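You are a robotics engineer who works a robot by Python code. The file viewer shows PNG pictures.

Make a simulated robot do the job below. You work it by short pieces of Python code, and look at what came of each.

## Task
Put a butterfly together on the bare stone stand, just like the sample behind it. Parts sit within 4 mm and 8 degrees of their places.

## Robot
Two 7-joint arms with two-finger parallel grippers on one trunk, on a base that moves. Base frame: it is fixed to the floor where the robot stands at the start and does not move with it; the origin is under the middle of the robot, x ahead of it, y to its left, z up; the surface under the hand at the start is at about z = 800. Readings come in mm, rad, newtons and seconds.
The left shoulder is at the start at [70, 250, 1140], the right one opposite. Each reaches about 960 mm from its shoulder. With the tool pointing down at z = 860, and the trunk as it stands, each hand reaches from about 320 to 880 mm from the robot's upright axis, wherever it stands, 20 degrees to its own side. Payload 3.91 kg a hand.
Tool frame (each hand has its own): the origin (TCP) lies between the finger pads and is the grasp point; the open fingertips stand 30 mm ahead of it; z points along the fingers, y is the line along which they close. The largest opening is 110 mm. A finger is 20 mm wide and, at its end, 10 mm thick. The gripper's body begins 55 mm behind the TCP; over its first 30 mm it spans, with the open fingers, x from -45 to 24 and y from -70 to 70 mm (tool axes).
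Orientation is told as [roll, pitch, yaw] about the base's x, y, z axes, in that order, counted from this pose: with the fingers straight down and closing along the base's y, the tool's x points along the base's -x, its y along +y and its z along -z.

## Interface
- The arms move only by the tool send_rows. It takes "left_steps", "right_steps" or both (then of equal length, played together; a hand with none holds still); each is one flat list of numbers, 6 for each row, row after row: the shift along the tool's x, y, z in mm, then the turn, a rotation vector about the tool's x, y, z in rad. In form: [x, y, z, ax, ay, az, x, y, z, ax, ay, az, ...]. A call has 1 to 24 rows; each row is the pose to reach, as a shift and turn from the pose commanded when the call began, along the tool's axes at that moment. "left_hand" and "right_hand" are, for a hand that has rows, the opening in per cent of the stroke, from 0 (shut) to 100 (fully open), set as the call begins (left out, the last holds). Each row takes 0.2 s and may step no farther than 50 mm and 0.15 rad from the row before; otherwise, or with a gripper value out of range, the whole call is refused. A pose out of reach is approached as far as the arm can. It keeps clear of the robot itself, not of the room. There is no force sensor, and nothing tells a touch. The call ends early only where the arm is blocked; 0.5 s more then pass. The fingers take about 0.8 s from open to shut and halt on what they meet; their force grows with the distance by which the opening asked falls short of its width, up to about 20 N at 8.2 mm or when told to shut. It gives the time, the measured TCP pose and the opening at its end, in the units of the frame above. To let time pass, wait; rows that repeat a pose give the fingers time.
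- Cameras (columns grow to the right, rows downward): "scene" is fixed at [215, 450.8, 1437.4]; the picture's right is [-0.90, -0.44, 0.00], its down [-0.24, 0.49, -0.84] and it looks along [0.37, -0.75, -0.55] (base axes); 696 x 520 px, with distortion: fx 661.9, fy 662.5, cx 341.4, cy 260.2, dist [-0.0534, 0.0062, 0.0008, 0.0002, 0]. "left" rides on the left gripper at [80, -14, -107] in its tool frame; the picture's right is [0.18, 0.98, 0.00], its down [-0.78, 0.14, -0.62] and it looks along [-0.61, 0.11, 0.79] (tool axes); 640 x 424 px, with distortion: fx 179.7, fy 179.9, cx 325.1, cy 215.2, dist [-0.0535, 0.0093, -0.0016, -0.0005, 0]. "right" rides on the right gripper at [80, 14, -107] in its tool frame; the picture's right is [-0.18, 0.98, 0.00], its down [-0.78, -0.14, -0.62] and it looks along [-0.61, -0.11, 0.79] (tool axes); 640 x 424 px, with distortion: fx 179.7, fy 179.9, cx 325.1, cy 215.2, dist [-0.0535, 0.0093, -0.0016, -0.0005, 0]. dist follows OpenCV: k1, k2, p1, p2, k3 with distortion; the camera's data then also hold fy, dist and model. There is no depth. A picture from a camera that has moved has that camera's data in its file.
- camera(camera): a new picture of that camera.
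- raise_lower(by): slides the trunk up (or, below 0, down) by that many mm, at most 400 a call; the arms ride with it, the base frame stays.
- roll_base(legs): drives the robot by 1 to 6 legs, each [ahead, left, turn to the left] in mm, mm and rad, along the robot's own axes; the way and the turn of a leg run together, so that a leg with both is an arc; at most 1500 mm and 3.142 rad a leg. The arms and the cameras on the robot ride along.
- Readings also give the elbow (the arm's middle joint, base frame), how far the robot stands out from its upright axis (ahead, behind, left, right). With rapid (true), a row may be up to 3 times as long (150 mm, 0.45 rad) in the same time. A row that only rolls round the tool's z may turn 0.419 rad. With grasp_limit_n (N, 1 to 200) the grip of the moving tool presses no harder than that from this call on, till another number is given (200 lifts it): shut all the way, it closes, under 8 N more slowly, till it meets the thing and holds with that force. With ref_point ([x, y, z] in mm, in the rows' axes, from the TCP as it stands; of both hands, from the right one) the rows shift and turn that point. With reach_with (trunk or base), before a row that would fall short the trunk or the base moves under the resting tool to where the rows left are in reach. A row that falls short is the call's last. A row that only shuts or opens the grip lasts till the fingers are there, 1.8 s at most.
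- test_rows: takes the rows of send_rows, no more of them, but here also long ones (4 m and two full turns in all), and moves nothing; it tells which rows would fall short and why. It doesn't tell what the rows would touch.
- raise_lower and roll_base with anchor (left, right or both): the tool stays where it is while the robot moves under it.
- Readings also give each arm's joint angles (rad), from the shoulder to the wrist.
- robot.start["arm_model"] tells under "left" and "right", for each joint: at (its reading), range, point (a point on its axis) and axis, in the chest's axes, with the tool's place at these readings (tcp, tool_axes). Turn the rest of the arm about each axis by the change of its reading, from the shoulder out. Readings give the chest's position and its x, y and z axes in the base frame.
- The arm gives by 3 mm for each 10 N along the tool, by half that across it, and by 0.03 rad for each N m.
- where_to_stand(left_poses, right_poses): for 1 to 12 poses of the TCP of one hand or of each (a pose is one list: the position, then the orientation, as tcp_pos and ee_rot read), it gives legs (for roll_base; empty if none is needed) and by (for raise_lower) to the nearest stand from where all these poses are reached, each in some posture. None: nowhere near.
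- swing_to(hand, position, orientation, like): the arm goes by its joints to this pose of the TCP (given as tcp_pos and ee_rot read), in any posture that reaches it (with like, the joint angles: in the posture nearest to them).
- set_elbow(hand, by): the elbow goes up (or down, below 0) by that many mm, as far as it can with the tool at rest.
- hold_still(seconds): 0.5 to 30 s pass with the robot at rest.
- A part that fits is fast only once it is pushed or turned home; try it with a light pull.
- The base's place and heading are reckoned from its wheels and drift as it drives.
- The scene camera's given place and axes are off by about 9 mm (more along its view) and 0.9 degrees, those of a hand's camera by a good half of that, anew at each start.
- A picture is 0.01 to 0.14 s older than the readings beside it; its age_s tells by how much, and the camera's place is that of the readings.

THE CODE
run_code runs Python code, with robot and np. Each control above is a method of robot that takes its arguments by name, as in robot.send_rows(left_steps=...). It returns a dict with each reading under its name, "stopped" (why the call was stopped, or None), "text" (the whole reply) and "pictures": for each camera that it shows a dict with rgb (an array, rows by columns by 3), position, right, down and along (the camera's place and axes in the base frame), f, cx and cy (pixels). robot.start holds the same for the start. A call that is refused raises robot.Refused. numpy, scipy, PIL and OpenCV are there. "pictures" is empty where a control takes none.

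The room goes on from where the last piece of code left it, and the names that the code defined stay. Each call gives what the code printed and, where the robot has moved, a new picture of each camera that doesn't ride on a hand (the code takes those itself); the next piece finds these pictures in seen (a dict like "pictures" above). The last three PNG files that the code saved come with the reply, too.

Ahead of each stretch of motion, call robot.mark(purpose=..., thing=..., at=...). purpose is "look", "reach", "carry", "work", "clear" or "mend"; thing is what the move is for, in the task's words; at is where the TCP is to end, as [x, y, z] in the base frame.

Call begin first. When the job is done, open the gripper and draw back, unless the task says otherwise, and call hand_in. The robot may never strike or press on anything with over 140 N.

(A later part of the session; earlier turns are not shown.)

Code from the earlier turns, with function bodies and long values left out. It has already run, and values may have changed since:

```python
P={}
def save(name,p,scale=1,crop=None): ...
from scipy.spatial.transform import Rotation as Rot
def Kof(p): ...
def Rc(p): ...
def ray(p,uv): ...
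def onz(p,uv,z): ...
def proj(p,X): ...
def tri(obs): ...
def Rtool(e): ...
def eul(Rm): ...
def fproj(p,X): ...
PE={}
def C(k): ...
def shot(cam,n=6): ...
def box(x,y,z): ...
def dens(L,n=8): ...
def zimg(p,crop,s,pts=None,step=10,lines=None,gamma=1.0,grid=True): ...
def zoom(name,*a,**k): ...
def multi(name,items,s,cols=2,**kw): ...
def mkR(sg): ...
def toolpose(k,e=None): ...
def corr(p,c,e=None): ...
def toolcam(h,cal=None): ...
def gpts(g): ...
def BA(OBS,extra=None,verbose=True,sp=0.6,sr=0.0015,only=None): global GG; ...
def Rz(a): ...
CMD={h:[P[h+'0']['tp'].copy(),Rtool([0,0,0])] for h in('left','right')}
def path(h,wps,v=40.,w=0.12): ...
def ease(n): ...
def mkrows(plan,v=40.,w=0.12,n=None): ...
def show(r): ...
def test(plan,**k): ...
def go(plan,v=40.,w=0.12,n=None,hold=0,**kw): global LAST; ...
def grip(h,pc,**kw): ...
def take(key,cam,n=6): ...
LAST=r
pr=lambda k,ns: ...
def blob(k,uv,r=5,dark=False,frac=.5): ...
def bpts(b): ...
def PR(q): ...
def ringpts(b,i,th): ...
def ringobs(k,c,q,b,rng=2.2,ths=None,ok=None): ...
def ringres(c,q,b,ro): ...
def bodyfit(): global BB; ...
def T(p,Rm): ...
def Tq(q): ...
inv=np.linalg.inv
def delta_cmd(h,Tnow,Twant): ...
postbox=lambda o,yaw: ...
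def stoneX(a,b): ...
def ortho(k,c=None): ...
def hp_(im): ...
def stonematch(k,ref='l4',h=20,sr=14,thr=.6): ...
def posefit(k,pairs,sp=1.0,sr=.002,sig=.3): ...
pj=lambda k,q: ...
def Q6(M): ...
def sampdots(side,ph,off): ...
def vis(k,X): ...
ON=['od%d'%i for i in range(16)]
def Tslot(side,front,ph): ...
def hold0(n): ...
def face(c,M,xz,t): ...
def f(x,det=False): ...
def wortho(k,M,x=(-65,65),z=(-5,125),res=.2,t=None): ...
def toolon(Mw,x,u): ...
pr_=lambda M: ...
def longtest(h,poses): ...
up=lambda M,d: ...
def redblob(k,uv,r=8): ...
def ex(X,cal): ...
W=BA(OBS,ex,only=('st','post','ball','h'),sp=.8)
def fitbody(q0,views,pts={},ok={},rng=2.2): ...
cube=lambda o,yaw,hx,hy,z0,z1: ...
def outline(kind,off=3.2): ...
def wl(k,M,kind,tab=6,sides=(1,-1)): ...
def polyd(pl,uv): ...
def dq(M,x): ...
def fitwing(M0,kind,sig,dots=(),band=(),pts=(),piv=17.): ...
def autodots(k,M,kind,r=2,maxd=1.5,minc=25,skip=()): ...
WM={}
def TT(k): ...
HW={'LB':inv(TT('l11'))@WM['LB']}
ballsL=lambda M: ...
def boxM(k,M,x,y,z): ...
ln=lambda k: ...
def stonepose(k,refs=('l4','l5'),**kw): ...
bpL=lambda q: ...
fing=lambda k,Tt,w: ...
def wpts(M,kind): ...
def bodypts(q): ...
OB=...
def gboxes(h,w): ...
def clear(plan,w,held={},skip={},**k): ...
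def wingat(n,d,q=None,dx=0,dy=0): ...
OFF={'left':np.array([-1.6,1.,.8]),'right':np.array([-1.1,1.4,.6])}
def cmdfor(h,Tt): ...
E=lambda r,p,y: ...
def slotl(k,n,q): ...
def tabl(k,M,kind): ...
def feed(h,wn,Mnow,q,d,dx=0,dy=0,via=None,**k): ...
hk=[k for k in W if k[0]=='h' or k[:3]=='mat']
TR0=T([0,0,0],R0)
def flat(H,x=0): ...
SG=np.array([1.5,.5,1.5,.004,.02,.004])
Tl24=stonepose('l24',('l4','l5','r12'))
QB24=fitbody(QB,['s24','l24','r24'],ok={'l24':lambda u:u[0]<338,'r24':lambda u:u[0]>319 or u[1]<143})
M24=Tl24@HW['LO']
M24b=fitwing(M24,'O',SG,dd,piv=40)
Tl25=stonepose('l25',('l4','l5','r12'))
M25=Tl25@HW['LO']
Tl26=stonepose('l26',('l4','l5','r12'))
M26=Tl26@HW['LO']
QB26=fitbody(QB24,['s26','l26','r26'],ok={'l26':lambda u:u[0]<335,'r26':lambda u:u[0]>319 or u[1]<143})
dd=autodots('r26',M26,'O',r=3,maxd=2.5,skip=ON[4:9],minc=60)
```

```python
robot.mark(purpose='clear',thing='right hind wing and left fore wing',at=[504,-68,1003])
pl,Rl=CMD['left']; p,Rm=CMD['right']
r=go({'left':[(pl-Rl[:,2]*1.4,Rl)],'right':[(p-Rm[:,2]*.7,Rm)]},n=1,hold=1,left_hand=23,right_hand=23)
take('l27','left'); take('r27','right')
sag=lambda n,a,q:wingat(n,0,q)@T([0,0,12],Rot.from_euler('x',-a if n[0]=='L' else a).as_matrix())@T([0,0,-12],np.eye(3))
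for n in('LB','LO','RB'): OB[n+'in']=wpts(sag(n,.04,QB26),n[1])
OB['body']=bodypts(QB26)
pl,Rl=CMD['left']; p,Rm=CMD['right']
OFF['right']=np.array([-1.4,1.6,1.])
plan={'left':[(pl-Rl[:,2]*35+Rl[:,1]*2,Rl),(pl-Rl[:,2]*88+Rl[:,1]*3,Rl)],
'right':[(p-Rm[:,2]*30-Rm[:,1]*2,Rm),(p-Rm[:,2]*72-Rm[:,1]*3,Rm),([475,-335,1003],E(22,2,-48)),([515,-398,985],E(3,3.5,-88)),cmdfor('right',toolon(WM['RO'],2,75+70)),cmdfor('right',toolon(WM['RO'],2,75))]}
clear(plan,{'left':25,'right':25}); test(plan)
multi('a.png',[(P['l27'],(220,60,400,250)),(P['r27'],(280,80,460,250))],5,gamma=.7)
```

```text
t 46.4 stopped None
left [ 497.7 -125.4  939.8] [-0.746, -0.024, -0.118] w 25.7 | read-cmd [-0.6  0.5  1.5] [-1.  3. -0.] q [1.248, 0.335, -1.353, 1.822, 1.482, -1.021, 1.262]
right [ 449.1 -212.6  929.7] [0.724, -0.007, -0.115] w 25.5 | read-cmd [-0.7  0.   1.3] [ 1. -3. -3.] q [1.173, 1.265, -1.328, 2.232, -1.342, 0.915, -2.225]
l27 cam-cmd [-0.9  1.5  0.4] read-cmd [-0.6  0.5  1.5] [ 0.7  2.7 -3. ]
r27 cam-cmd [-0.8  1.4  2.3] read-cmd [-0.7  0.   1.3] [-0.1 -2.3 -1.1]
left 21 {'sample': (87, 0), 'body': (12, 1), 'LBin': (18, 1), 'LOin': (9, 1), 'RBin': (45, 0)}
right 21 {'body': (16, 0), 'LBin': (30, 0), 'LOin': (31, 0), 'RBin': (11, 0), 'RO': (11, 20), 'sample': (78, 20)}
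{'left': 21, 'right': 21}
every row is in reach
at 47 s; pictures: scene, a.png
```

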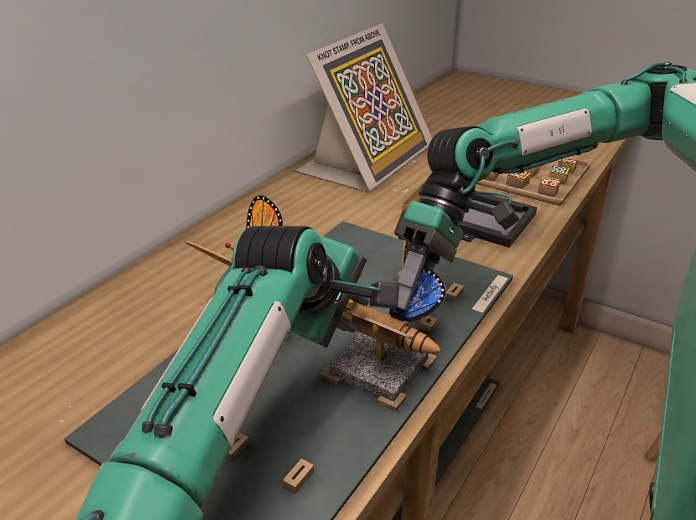

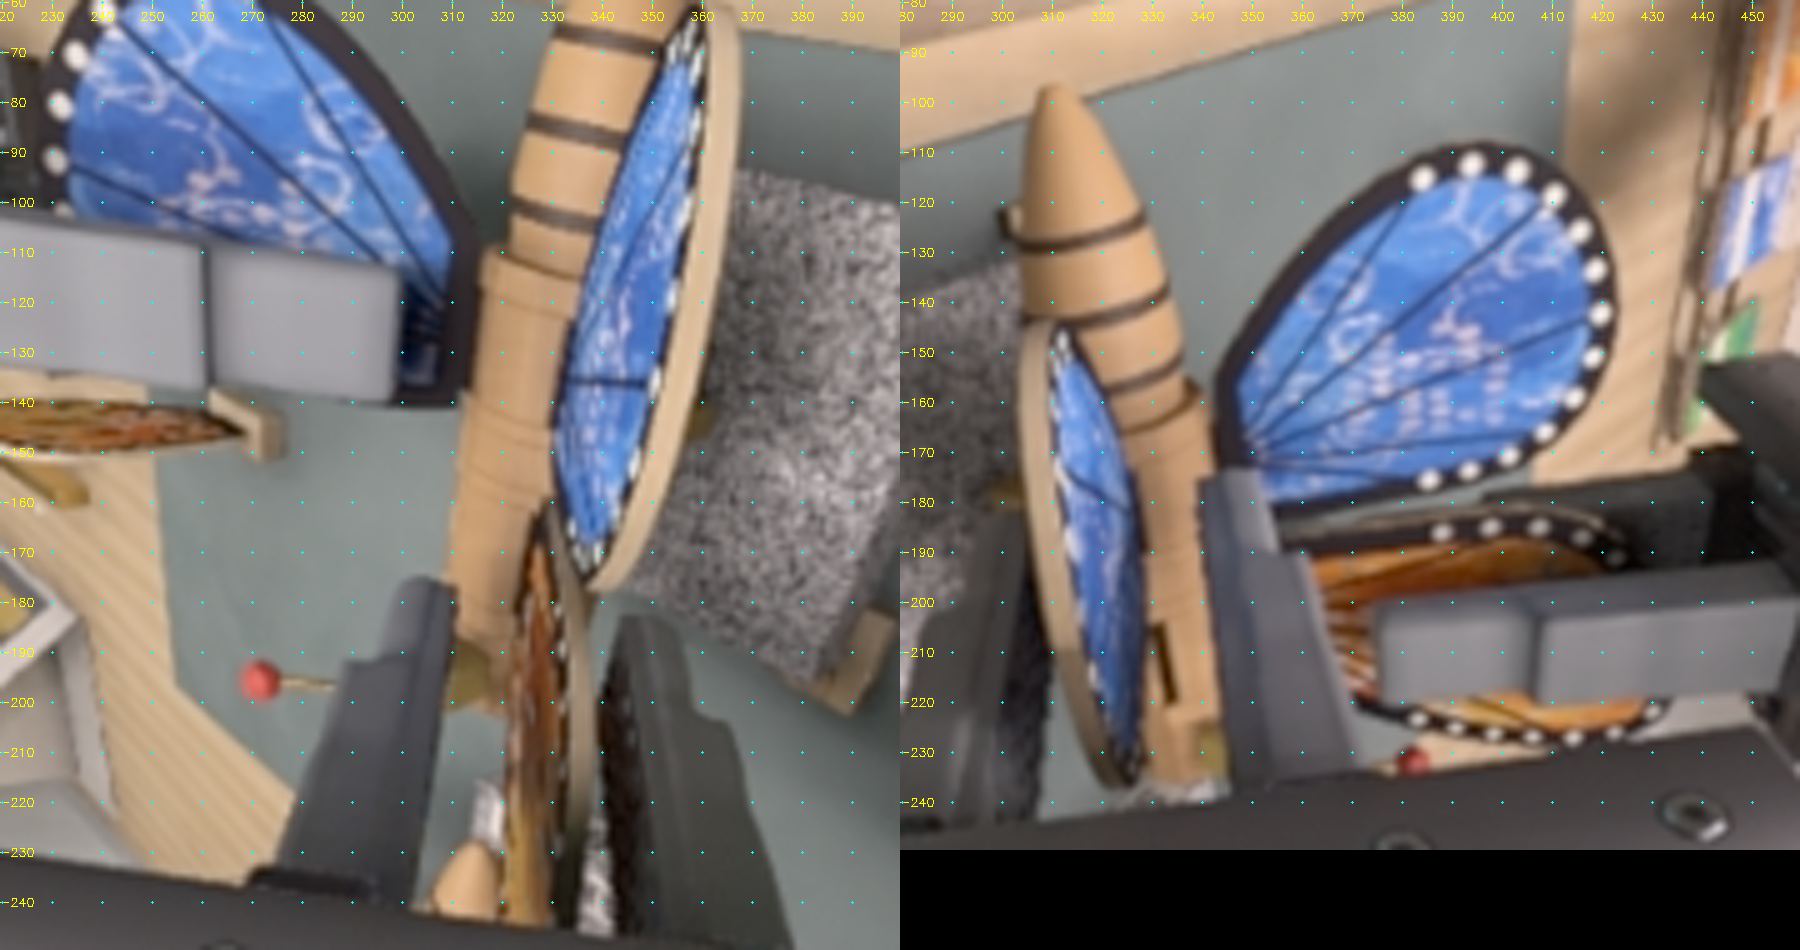

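```python
def go2(plan,hold=0,**kw):
    global LAST
    rows={h:mkrows({h:w},v=30 if len(w)<3 else 40)[h] for h,w in plan.items()}; n=max(len(q) for q in rows.values())+hold
    rows={h:np.vstack([q]+[q[-1]]*(n-len(q))) for h,q in rows.items()}
    r=robot.send_rows(**{h+'_steps':q.ravel().tolist() for h,q in rows.items()},**kw)
    for h,wps in plan.items(): CMD[h]=[np.array(wps[-1][0],float),wps[-1][1]]
    LAST=r; show(r); return r
robot.mark(purpose='reach',thing='right fore wing',at=[522,-407,877])
r=go2(plan,hold=1)
take('l28','left'); take('r28','right'); take('s28','scene')
multi('a.png',[(P['r28'],(285,130,365,255),{'pts':vis('r28',np.array([W[k] for k in hk])),'lines':wl('r28',WM['RO'],'O',17)}),(P['l28'],(230,50,410,230),{'s':5})],8,gamma=.7)
```

```text
t 51.3 stopped None
left [ 504.7  -65.1 1001.8] [-0.746, -0.024, -0.118] w 25.7 | read-cmd [ 0.8 -0.8  0.9] [-1.  3. -0.] q [1.311, 0.469, -1.25, 1.911, 1.62, -1.115, 1.232]
right [ 523.1 -406.8  877. ] [-0.003, 0.06, -1.686] w 25.5 | read-cmd [-1.1  1.   0.9] [-4.  1. -5.] q [1.258, 1.244, -1.382, 1.89, -1.655, 1.459, -0.82]
l28 cam-cmd [-2.4  1.2  0.1] read-cmd [ 0.8 -0.8  0.9] [ 0.7  2.6 -0.1]
r28 cam-cmd [-0.8  0.3  1. ] read-cmd [-1.1  1.   0.9] [-3.4  1.5 -3.2]
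at 51 s; pictures: scene, a.png
```

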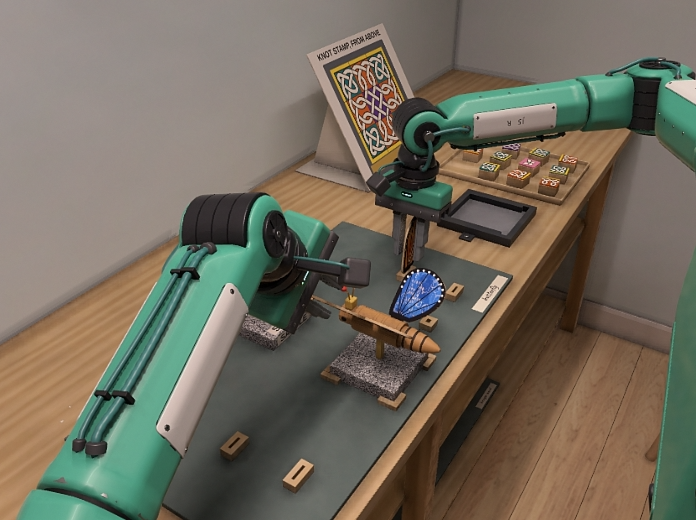

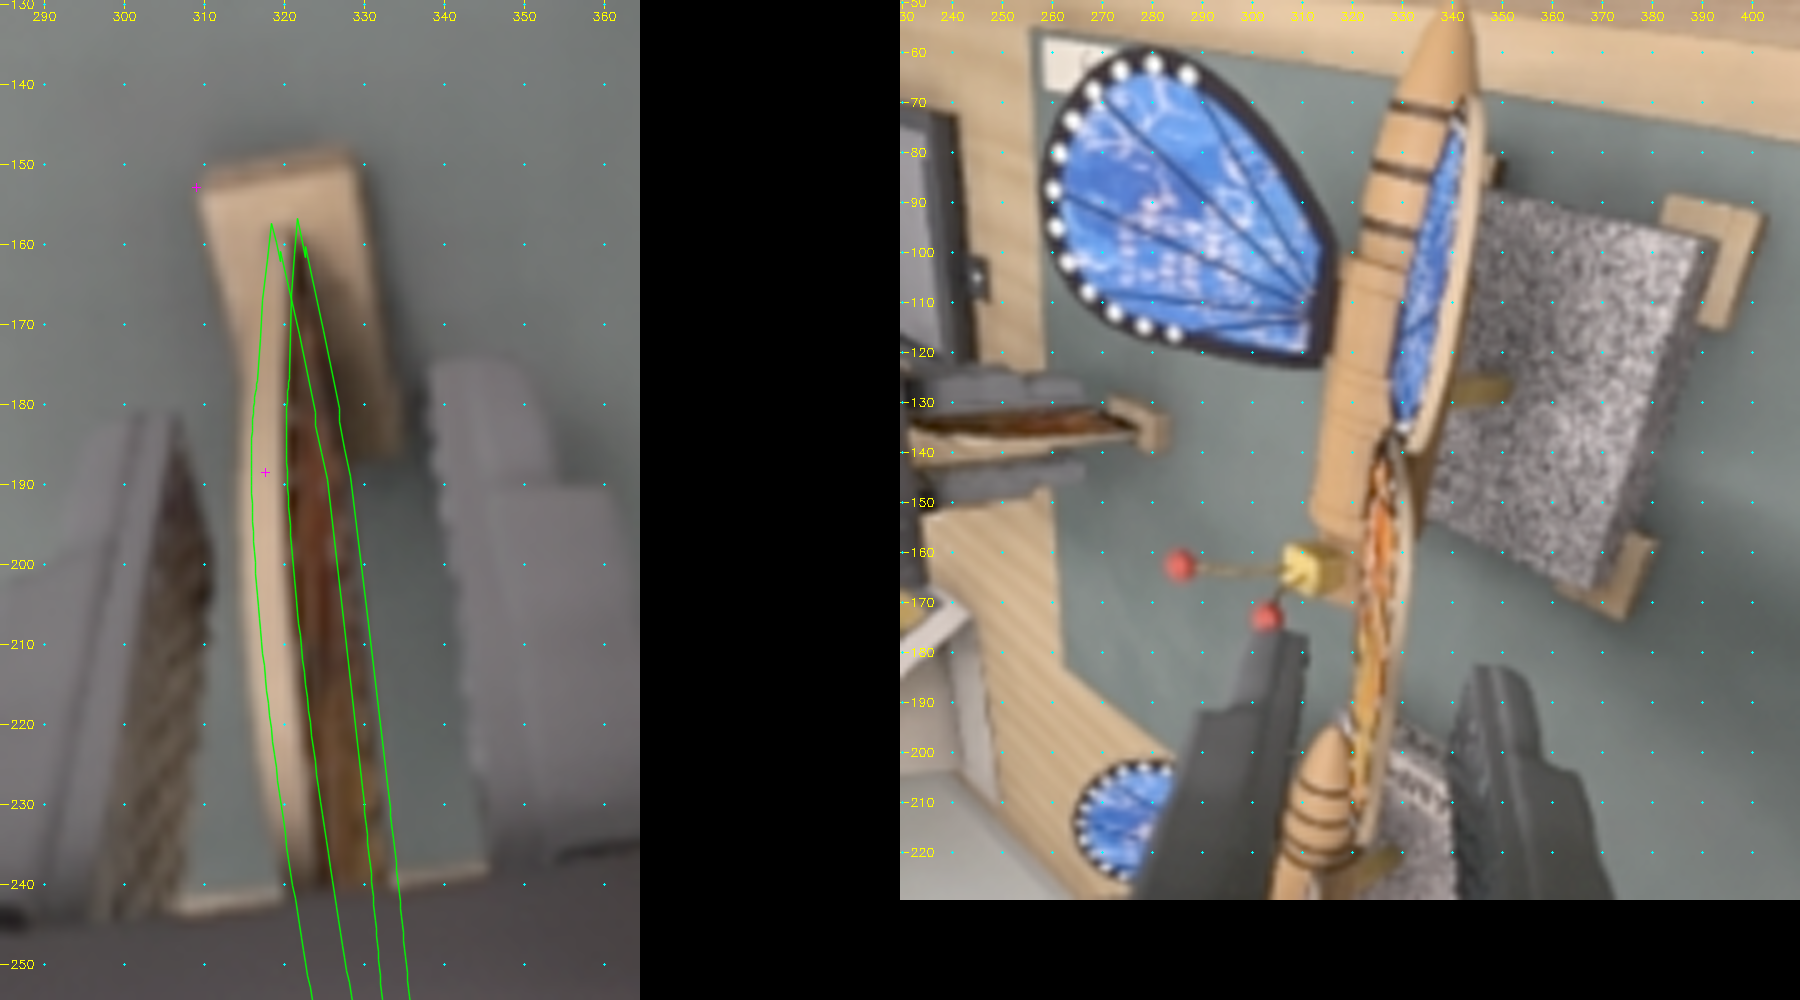

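```python
Tr28=posefit('r28',[(W['hRO_NL'],(309.4,153.5))])
HW['RO']=flat(inv(Tr28)@WM['RO']); print(Q6(TR0@inv(Tr28)@WM['RO']))
r=grip('right',0)
Tl28=stonepose('l28',('l4','l5','r12'))
QB=fitbody(QB26,['s28','l28'],ok={'l28':lambda u:u[0]<334})
OB.pop('RO'); p,Rm=CMD['right']; OFF['right']=np.array([-2.,.1,.9])
plan={'right':[(p+[0,-.5,14],Rm),(p+[0,-1,50],Rm),([518,-380,985],E(8,2,-72)),([497,-310,1015],E(31,0,-28)),cmdfor('right',wingat('RO',62,dx=1.5)@inv(HW['RO'])),cmdfor('right',wingat('RO',19)@inv(HW['RO']))]}
clear(plan,{'right':3},{'right':'RO'}); test(plan)
```

```text
r28 n 1 rms 0.03 e [-0.1   0.54 -0.1 ] [ 0.1  0.  -0. ] tool [ 523.12 -406.63  876.97] [-0.003  0.06  -1.684] true-cmd [-1.04  1.19  0.85]
[ -2.629  -0.341 -74.865   0.001   0.003   0.003]
t 51.9 stopped None
left [ 504.5  -65.1 1001.8] [-0.746, -0.024, -0.118] w 25.7 | read-cmd [ 0.6 -0.8  0.9] [-1.  3. -0.] q [1.311, 0.469, -1.25, 1.909, 1.62, -1.115, 1.23]
right [ 523.  -406.7  876.9] [-0.008, 0.06, -1.683] w 2.8 | read-cmd [-1.2  1.1  0.8] [-3.  6. -2.] q [1.258, 1.243, -1.382, 1.887, -1.651, 1.463, -0.824]
l28 n 120 rms 0.04 e [-0.45  1.06  0.22] [-0.3  0.  -0.5] tool [ 502.62  -63.04 1001.62] [-0.745 -0.024 -0.118] true-cmd [-1.26  1.26  0.7 ]
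body [ 473.102 -173.914  883.261   -0.011   -0.015   -0.125] {'s28': (35, 0.02, 0.19), 'l28': (17, -0.01, 0.08)}
right 19 {'sample': (78, 0), 'w-RBin': (8, 18), 'w-sample': (68, 18), 'w-body': (6, 18), 'RBin': (17, 18), 'body': (19, 18), 'w-LOin': (23, 18), 'w-LBin': (31, 18), 'LBin': (65, 18), 'LOin': (62, 18)}
{'right': 19}
every row is in reach
at 52 s; pictures: scene
```

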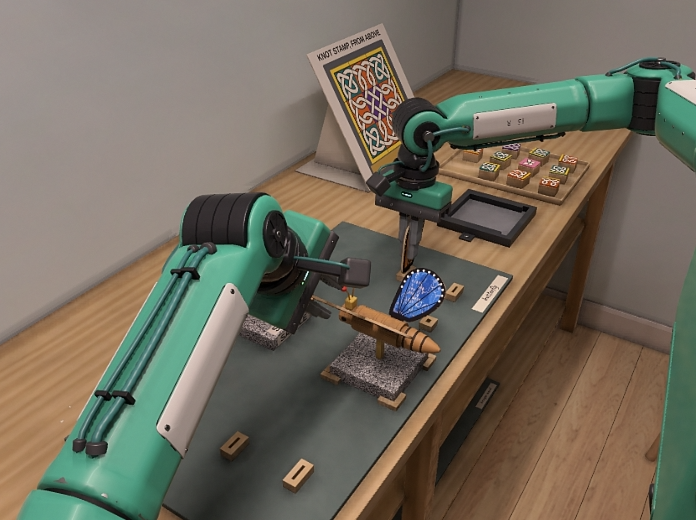

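```python
robot.mark(purpose='carry',thing='right fore wing',at=[486,-226,940])
r=go(plan,hold=1)
take('l29','left'); take('r29','right'); take('s29','scene')
Tl29=stonepose('l29',('l4','l5','r12')); Tr29=stonepose('r29',('l4','l5','r9'))
QB=fitbody(QB,['s29','l29','r29'],ok={'l29':lambda u:u[0]<334,'r29':lambda u:u[0]>312})
M=Tr29@HW['RO']
dd=autodots('l29',M,'O',r=3,maxd=2.5,skip=ON[3:7],minc=60)+autodots('s29',M,'O',maxd=2,skip=ON[3:7],minc=60); print([(k,n) for k,n,_ in dd])
M29=fitwing(M,'O',SG,dd,piv=40)
print('RO in slot',Q6(inv(wingat('RO',0))@M29),'in hand',Q6(TR0@inv(Tr29)@M29))
multi('a.png',[(P['r29'],(300,130,350,195)),(P['r29'],(300,130,350,195),{'lines':slotl('r29','RO',QB)+tabl('r29',M29,'O')})],16,gamma=.7)
multi('b.png',[(P['l29'],(240,105,335,190),{'s':9,'lines':slotl('l29','RO',QB)+tabl('l29',M29,'O')+wl('l29',M29,'O',4.7,(1,))}),(P['s29'],(355,275,405,325),{'lines':slotl('s29','RO',QB)+tabl('s29',M29,'O')})],16,gamma=.7)
```

```text
t 56.2 stopped None
left [ 504.5  -65.1 1001.9] [-0.747, -0.027, -0.118] w 25.7 | read-cmd [ 0.6 -0.8  1. ] [-2.  0. -0.] q [1.306, 0.469, -1.253, 1.909, 1.614, -1.112, 1.229]
right [ 484.3 -237.1  953.5] [0.726, -0.013, -0.131] w 2.4 | read-cmd [-2.2  0.9  0.4] [ 4.  4. -3.] q [1.159, 1.257, -1.225, 2.128, -1.26, 1.0, -2.297]
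l29 cam-cmd [-2.6  1.1  0.2] read-cmd [ 0.6 -0.8  1. ] [ 0.8  2.3 -0.2]
r29 cam-cmd [-2.3  2.4  2.1] read-cmd [-2.2  0.9  0.4] [ 5.   3.9 -3. ]
l29 n 118 rms 0.04 e [-0.44  1.04  0.18] [-0.2  0.3 -0.5] tool [ 502.44  -63.12 1001.68] [-0.744 -0.024 -0.118] true-cmd [-1.44  1.19  0.77]
r29 n 130 rms 0.05 e [-0.52 -1.19 -0.28] [-0.6 -0.5 -0.4] tool [ 483.73 -237.53  954.08] [ 0.726 -0.014 -0.131] true-cmd [-2.75  0.47  0.97]
body [ 473.058 -173.878  883.431   -0.011   -0.016   -0.125] {'s29': (35, 0.03, 0.2), 'l29': (17, 0.05, 0.1), 'r29': (14, -0.07, 0.06)}
[('l29', 'od0'), ('l29', 'od1'), ('l29', 'od2'), ('l29', 'od7'), ('l29', 'od8'), ('l29', 'od9'), ('l29', 'od10'), ('l29', 'od11'), ('l29', 'od12'), ('l29', 'od13'), ('l29', 'od14'), ('l29', 'od15'), ('s29', 'od0'), ('s29', 'od1'), ('s29', 'od2'), ('s29', 'od7'), ('s29', 'od8'), ('s29', 'od9'), ('s29', 'od10'), ('s29', 'od11'), ('s29', 'od12'), ('s29', 'od13'), ('s29', 'od14'), ('s29', 'od15')]
dx [-0.755 -0.294  0.807  0.002 -0.007 -0.001] sd [0.276 0.513 0.168 0.004 0.003 0.004] | dots 24 0.1 0.33 band [] pts []
RO in slot [-1.261  0.196 19.576  0.006 -0.006 -0.007] in hand [ -3.109  -0.221 -74.056   0.002  -0.003  -0.001]
at 56 s; pictures: scene, a.png, b.png
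```

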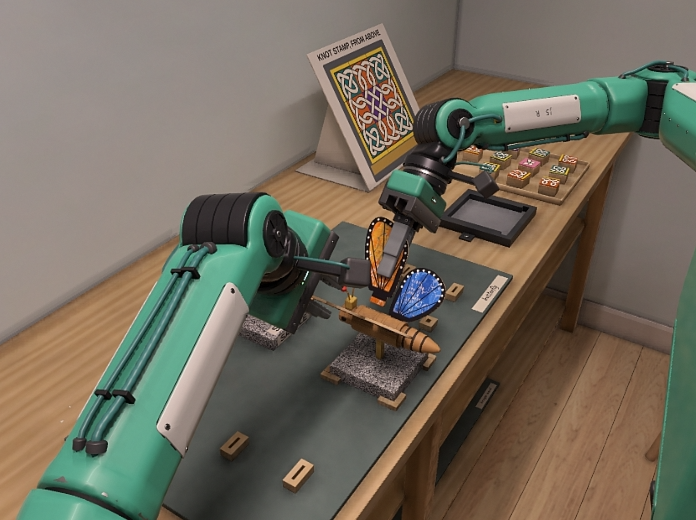

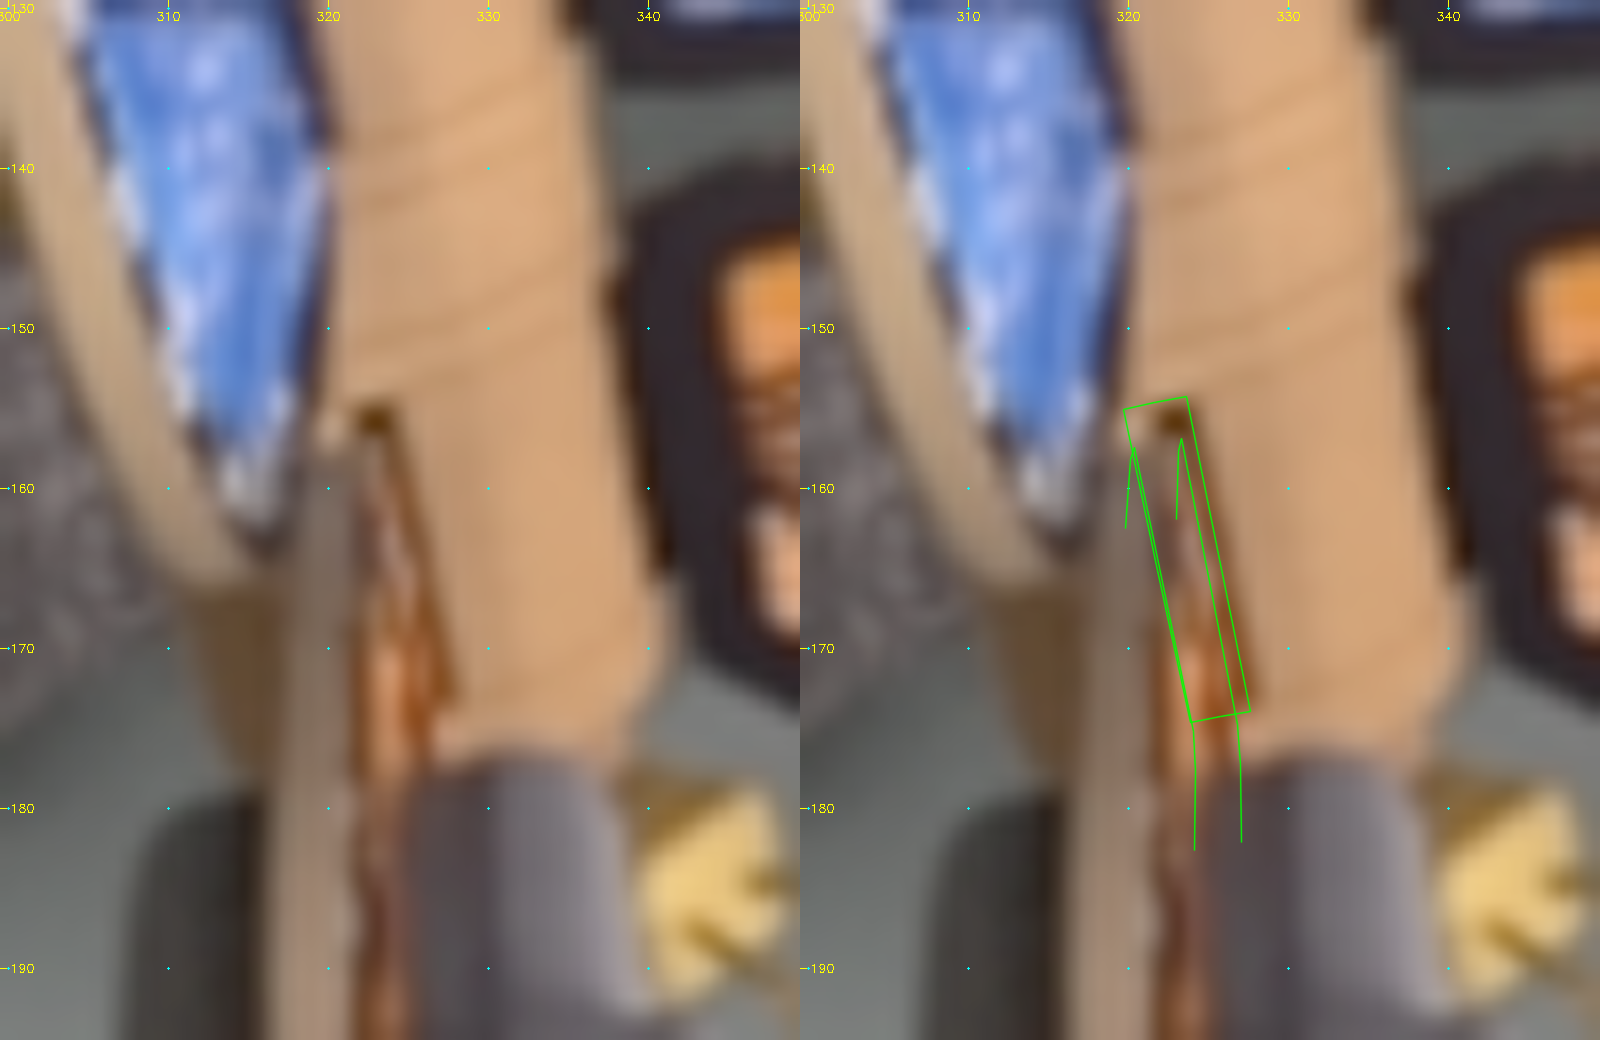

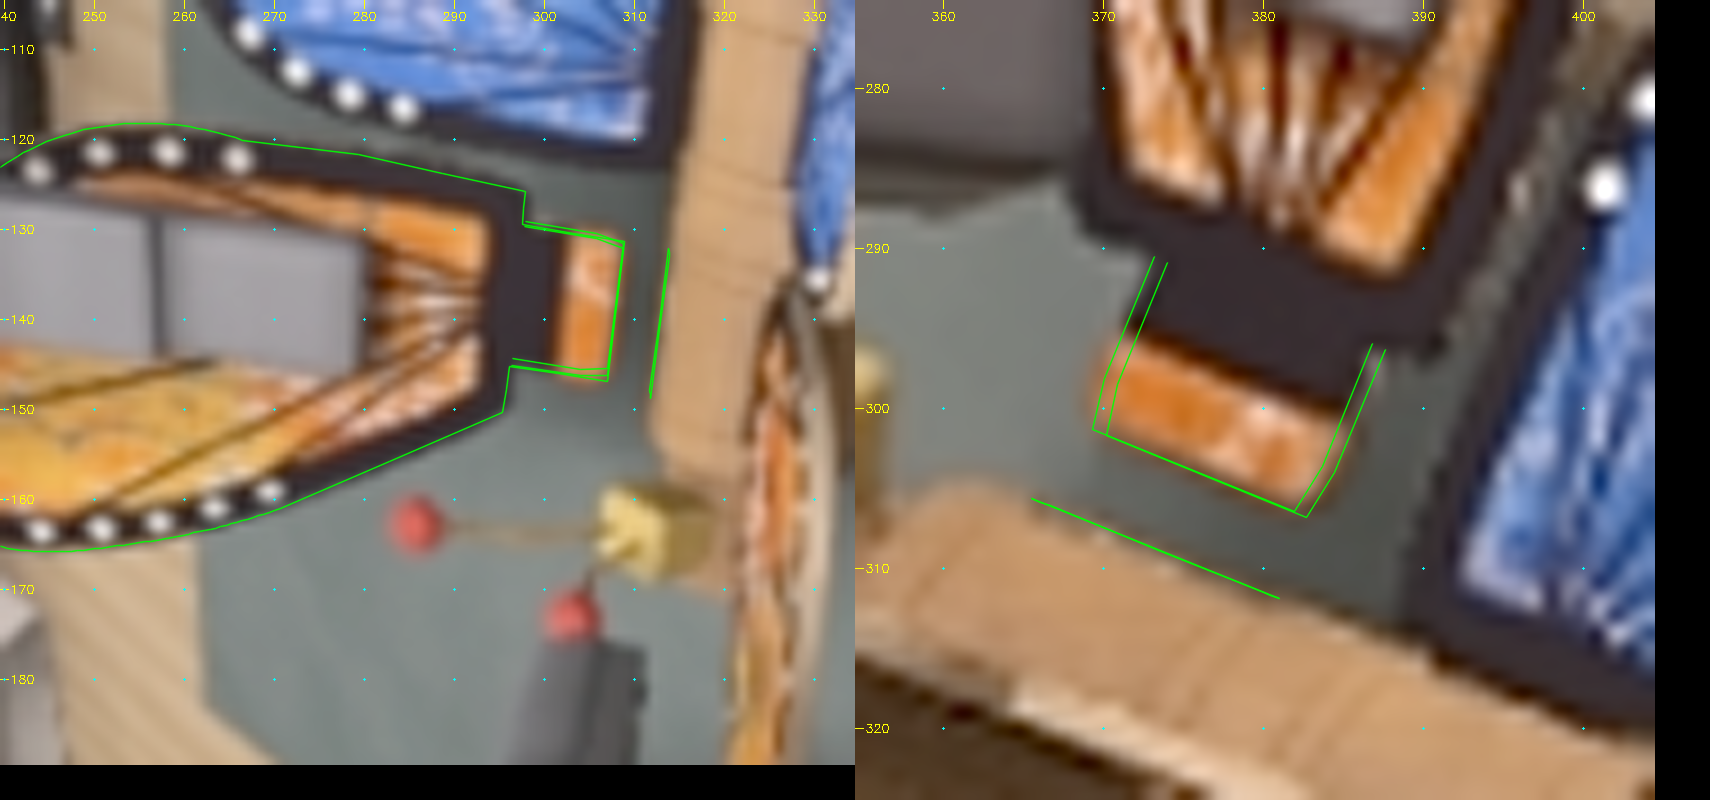

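```python
HW['RO']=inv(Tr29)@M29@T([.1,-.2,0],np.eye(3))
robot.mark(purpose='work',thing='right fore wing into its slot',at=[486,-225,940])
r=feed('right','RO',Tr29@HW['RO'],QB,9.3,via=15.5,n=4,hold=1)
take('r30','right'); take('l30','left')
Tr30=stonepose('r30',('l4','l5','r9')); M30=Tr30@HW['RO']
print('wing in slot frame',Q6(inv(wingat('RO',0))@M30))
P['l30']['tp']=P['l29']['tp']; P['l30']['tR']=P['l29']['tR']; PE['l30']=PE['l29']
multi('a.png',[(P['r30'],(300,135,345,195),{'lines':slotl('r30','RO',QB)+tabl('r30',M30,'O')}),(P['l30'],(285,112,335,162),{'lines':slotl('l30','RO',QB)+tabl('l30',M30,'O')})],14,gamma=.7)
```

```text
t 57.4 stopped None
left [ 504.7  -65.1 1001.7] [-0.746, -0.024, -0.12] w 25.7 | read-cmd [ 0.8 -0.8  0.8] [-1.  3. -2.] q [1.306, 0.469, -1.253, 1.909, 1.614, -1.112, 1.229]
right [ 487.7 -230.6  945.3] [0.719, -0.018, -0.123] w 2.4 | read-cmd [-1.4  0.5 -0.4] [ 3.  0. -4.] q [1.152, 1.234, -1.234, 2.119, -1.285, 0.997, -2.292]
r30 cam-cmd [-0.5  1.1  1.3] read-cmd [-1.4  0.5 -0.4] [ 3.1  0.2 -3.4]
l30 cam-cmd [-2.4  1.1 -0. ] read-cmd [ 0.8 -0.8  0.8] [ 0.7  2.7 -0.2]
r30 n 129 rms 0.05 e [-1.05 -0.93  0.19] [-0.4 -0.6 -0.3] tool [ 487.09 -231.23  946.36] [ 0.719 -0.018 -0.122] true-cmd [-1.97 -0.12  0.65]
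wing in slot frame [ 1.073 -0.669  9.352 -0.001 -0.003  0.002]
at 57 s; pictures: scene, a.png
```

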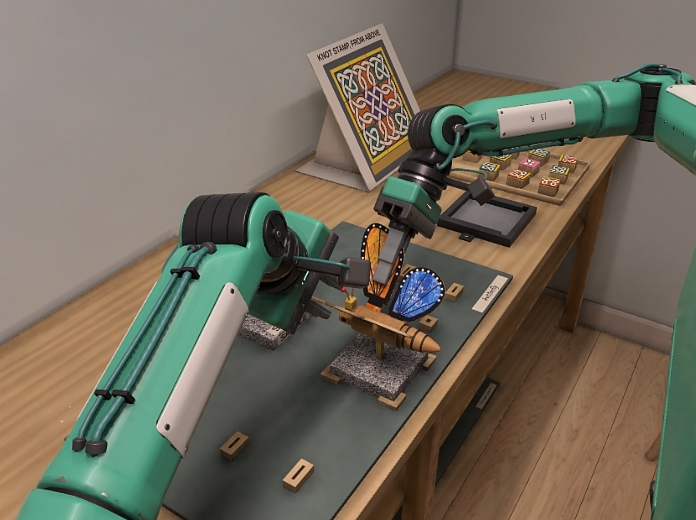

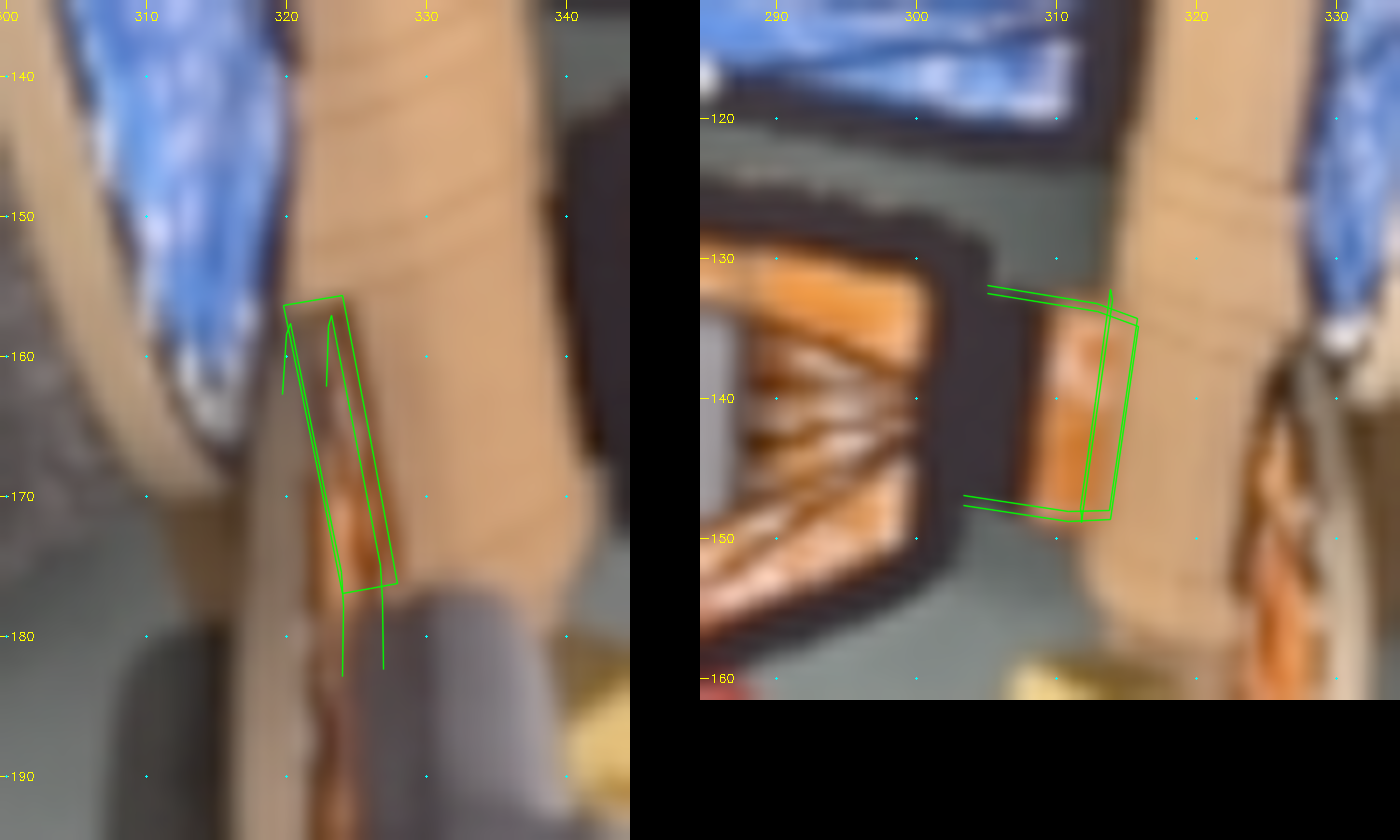

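```python
r=feed('right','RO',M30,QB,-1.8,dx=.4,dy=-.2,n=4,hold=1)
take('r31','right'); take('l31','left'); take('s31','scene')
Tr31=stonepose('r31',('l4','l5','r9')); Tl31=stonepose('l31',('l4','l5','r12')); M31=Tr31@HW['RO']
QB31=fitbody(QB,['s31','l31','r31'],ok={'l31':lambda u:u[0]<334,'r31':lambda u:u[0]>312})
dd=autodots('l31',M31,'O',r=3,maxd=2.5,skip=ON[3:7],minc=60)+autodots('s31',M31,'O',maxd=2,skip=ON[3:7],minc=60)
print('RO',Q6(inv(wingat('RO',0,QB31))@M31),Q6(inv(wingat('RO',0,QB31))@fitwing(M31,'O',SG,dd,piv=40)))
save('a.png',P['l31'],4,(200,30,420,240))
```

```text
t 58.5 stopped None
left [ 504.7  -65.3 1001.8] [-0.746, -0.024, -0.12] w 25.7 | read-cmd [ 0.8 -1.   0.9] [-1.  3. -2.] q [1.306, 0.469, -1.253, 1.909, 1.614, -1.112, 1.229]
right [ 488.2 -222.7  938.6] [0.719, -0.019, -0.122] w 2.4 | read-cmd [-1.5  0.8  1. ] [ 1. -5. -4.] q [1.143, 1.215, -1.243, 2.121, -1.312, 0.983, -2.274]
r31 cam-cmd [-2.1  0.5  1.3] read-cmd [-1.5  0.8  1. ] [ 2.2 -4.  -4.2]
l31 cam-cmd [-2.4  1.   0.1] read-cmd [ 0.8 -1.   0.9] [ 0.8  2.5 -0.3]
r31 n 125 rms 0.05 e [-0.38 -0.81 -0.02] [-0.3 -0.7 -0.6] tool [ 487.54 -223.65  938.69] [ 0.72  -0.019 -0.123] true-cmd [-2.16 -0.18  1.13]
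l31 n 119 rms 0.03 e [-0.52  1.12  0.34] [-0.3  0.2 -0.6] tool [ 502.55  -63.19 1001.73] [-0.745 -0.024 -0.119] true-cmd [-1.33  1.12  0.81]
body [ 473.012 -173.817  883.774   -0.011   -0.015   -0.112] {'s31': (35, 0.04, 0.14), 'l31': (18, 0.05, 0.12), 'r31': (14, -0.1, 0.14)}
dx [ 0.063 -0.015  0.315  0.     0.001 -0.   ] sd [0.277 0.453 0.152 0.004 0.003 0.004] | dots 22 0.09 0.37 band [] pts []
RO [ 0.584 -0.424 -1.445 -0.    -0.014 -0.007] [ 0.584 -0.427 -1.131 -0.    -0.012 -0.007]
at 59 s; pictures: scene, a.png
```

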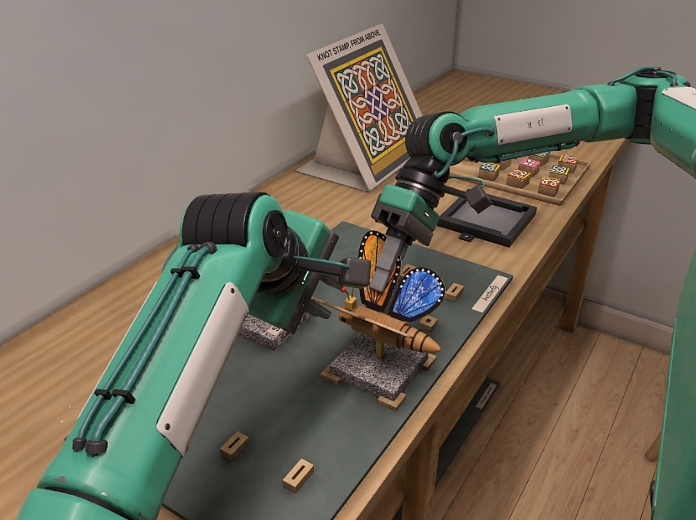

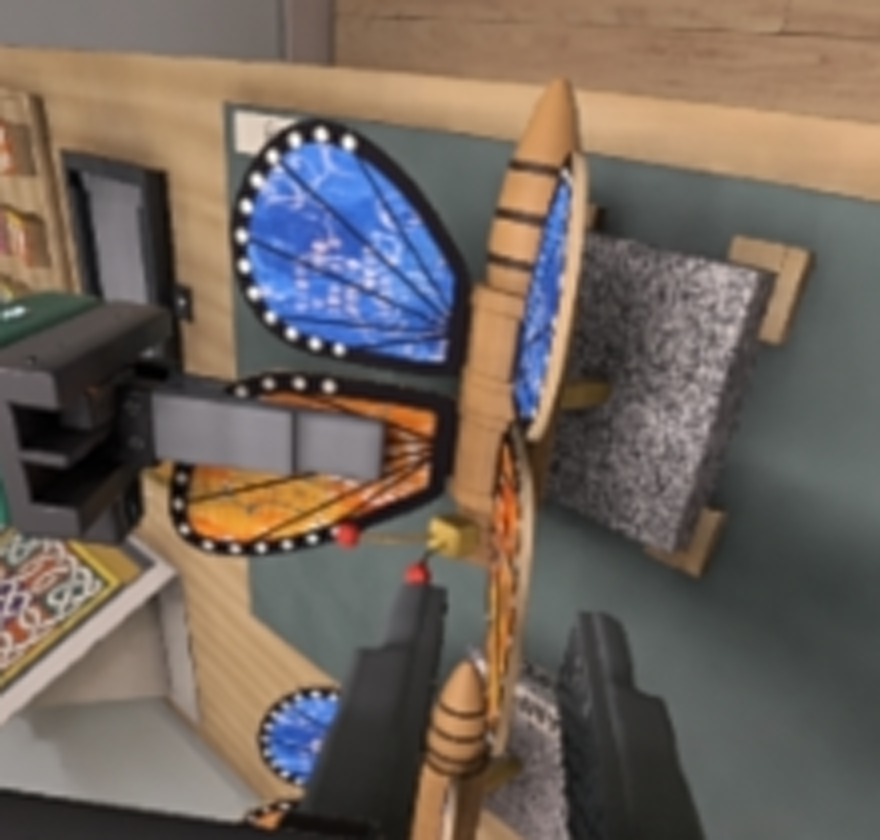

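```python
robot.mark(purpose='clear',thing='right fore wing',at=[478,-315,1040])
p,Rm=CMD['right']
r=go({'right':[(p-Rm[:,2]*.4,Rm)]},n=1,hold=1,right_hand=23)
OB['ROin']=wpts(sag('RO',.04,QB31),'O')
pl,Rl=CMD['left']; p,Rm=CMD['right']
plan={'left':[(pl-Rl[:,2]*45,Rl)],'right':[(p-Rm[:,2]*35-Rm[:,1]*2,Rm),(p-Rm[:,2]*133-Rm[:,1]*3,Rm)]}
clear(plan,{'left':25,'right':25}); test(plan)
r=go(plan,v=30,hold=1)
take('l32','left'); take('r32','right'); take('s32','scene')
save('a.png',P['l32'],2); save('b.png',P['r32'],2); save('c.png',P['s32'],4,(200,190,480,420))
```

```text
t 59.4 stopped None
left [ 504.8  -65.  1001.7] [-0.746, -0.024, -0.12] w 25.7 | read-cmd [ 0.9 -0.7  0.8] [-1.  3. -2.] q [1.306, 0.469, -1.253, 1.909, 1.614, -1.112, 1.229]
right [ 488.4 -222.7  938.5] [0.72, -0.012, -0.12] w 25.5 | read-cmd [-1.3  1.   0.6] [ 3.  2. -2.] q [1.143, 1.213, -1.241, 2.115, -1.304, 0.99, -2.281]
left 4 {'body': (78, 0), 'LBin': (53, 0), 'LOin': (23, 0)}
right 4 {'sample': (84, 0), 'body': (9, 0), 'LBin': (45, 0), 'LOin': (40, 0), 'RBin': (21, 0), 'ROin': (9, 0)}
{'left': 4, 'right': 4}
every row is in reach
t 60.8 stopped None
left [ 506.5  -33.  1034.5] [-0.746, -0.024, -0.12] w 25.7 | read-cmd [-0.1  0.9  0.5] [-1.  3. -2.] q [1.337, 0.532, -1.197, 1.936, 1.695, -1.164, 1.208]
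right [ 475.9 -312.4 1036.9] [0.718, -0.013, -0.119] w 25.5 | read-cmd [-1.8  0.3  0.8] [ 0.  1. -1.] q [1.234, 1.401, -1.087, 2.066, -1.033, 1.22, -2.428]
l32 cam-cmd [-2.4  1.2 -0.8] read-cmd [-0.1  0.9  0.5] [-0.3  2.7 -0.5]
r32 cam-cmd [-1.  -0.6  0.8] read-cmd [-1.8  0.3  0.8] [ 0.1  1.1 -1.3]
at 61 s; pictures: scene, a.png, b.png, c.png
```

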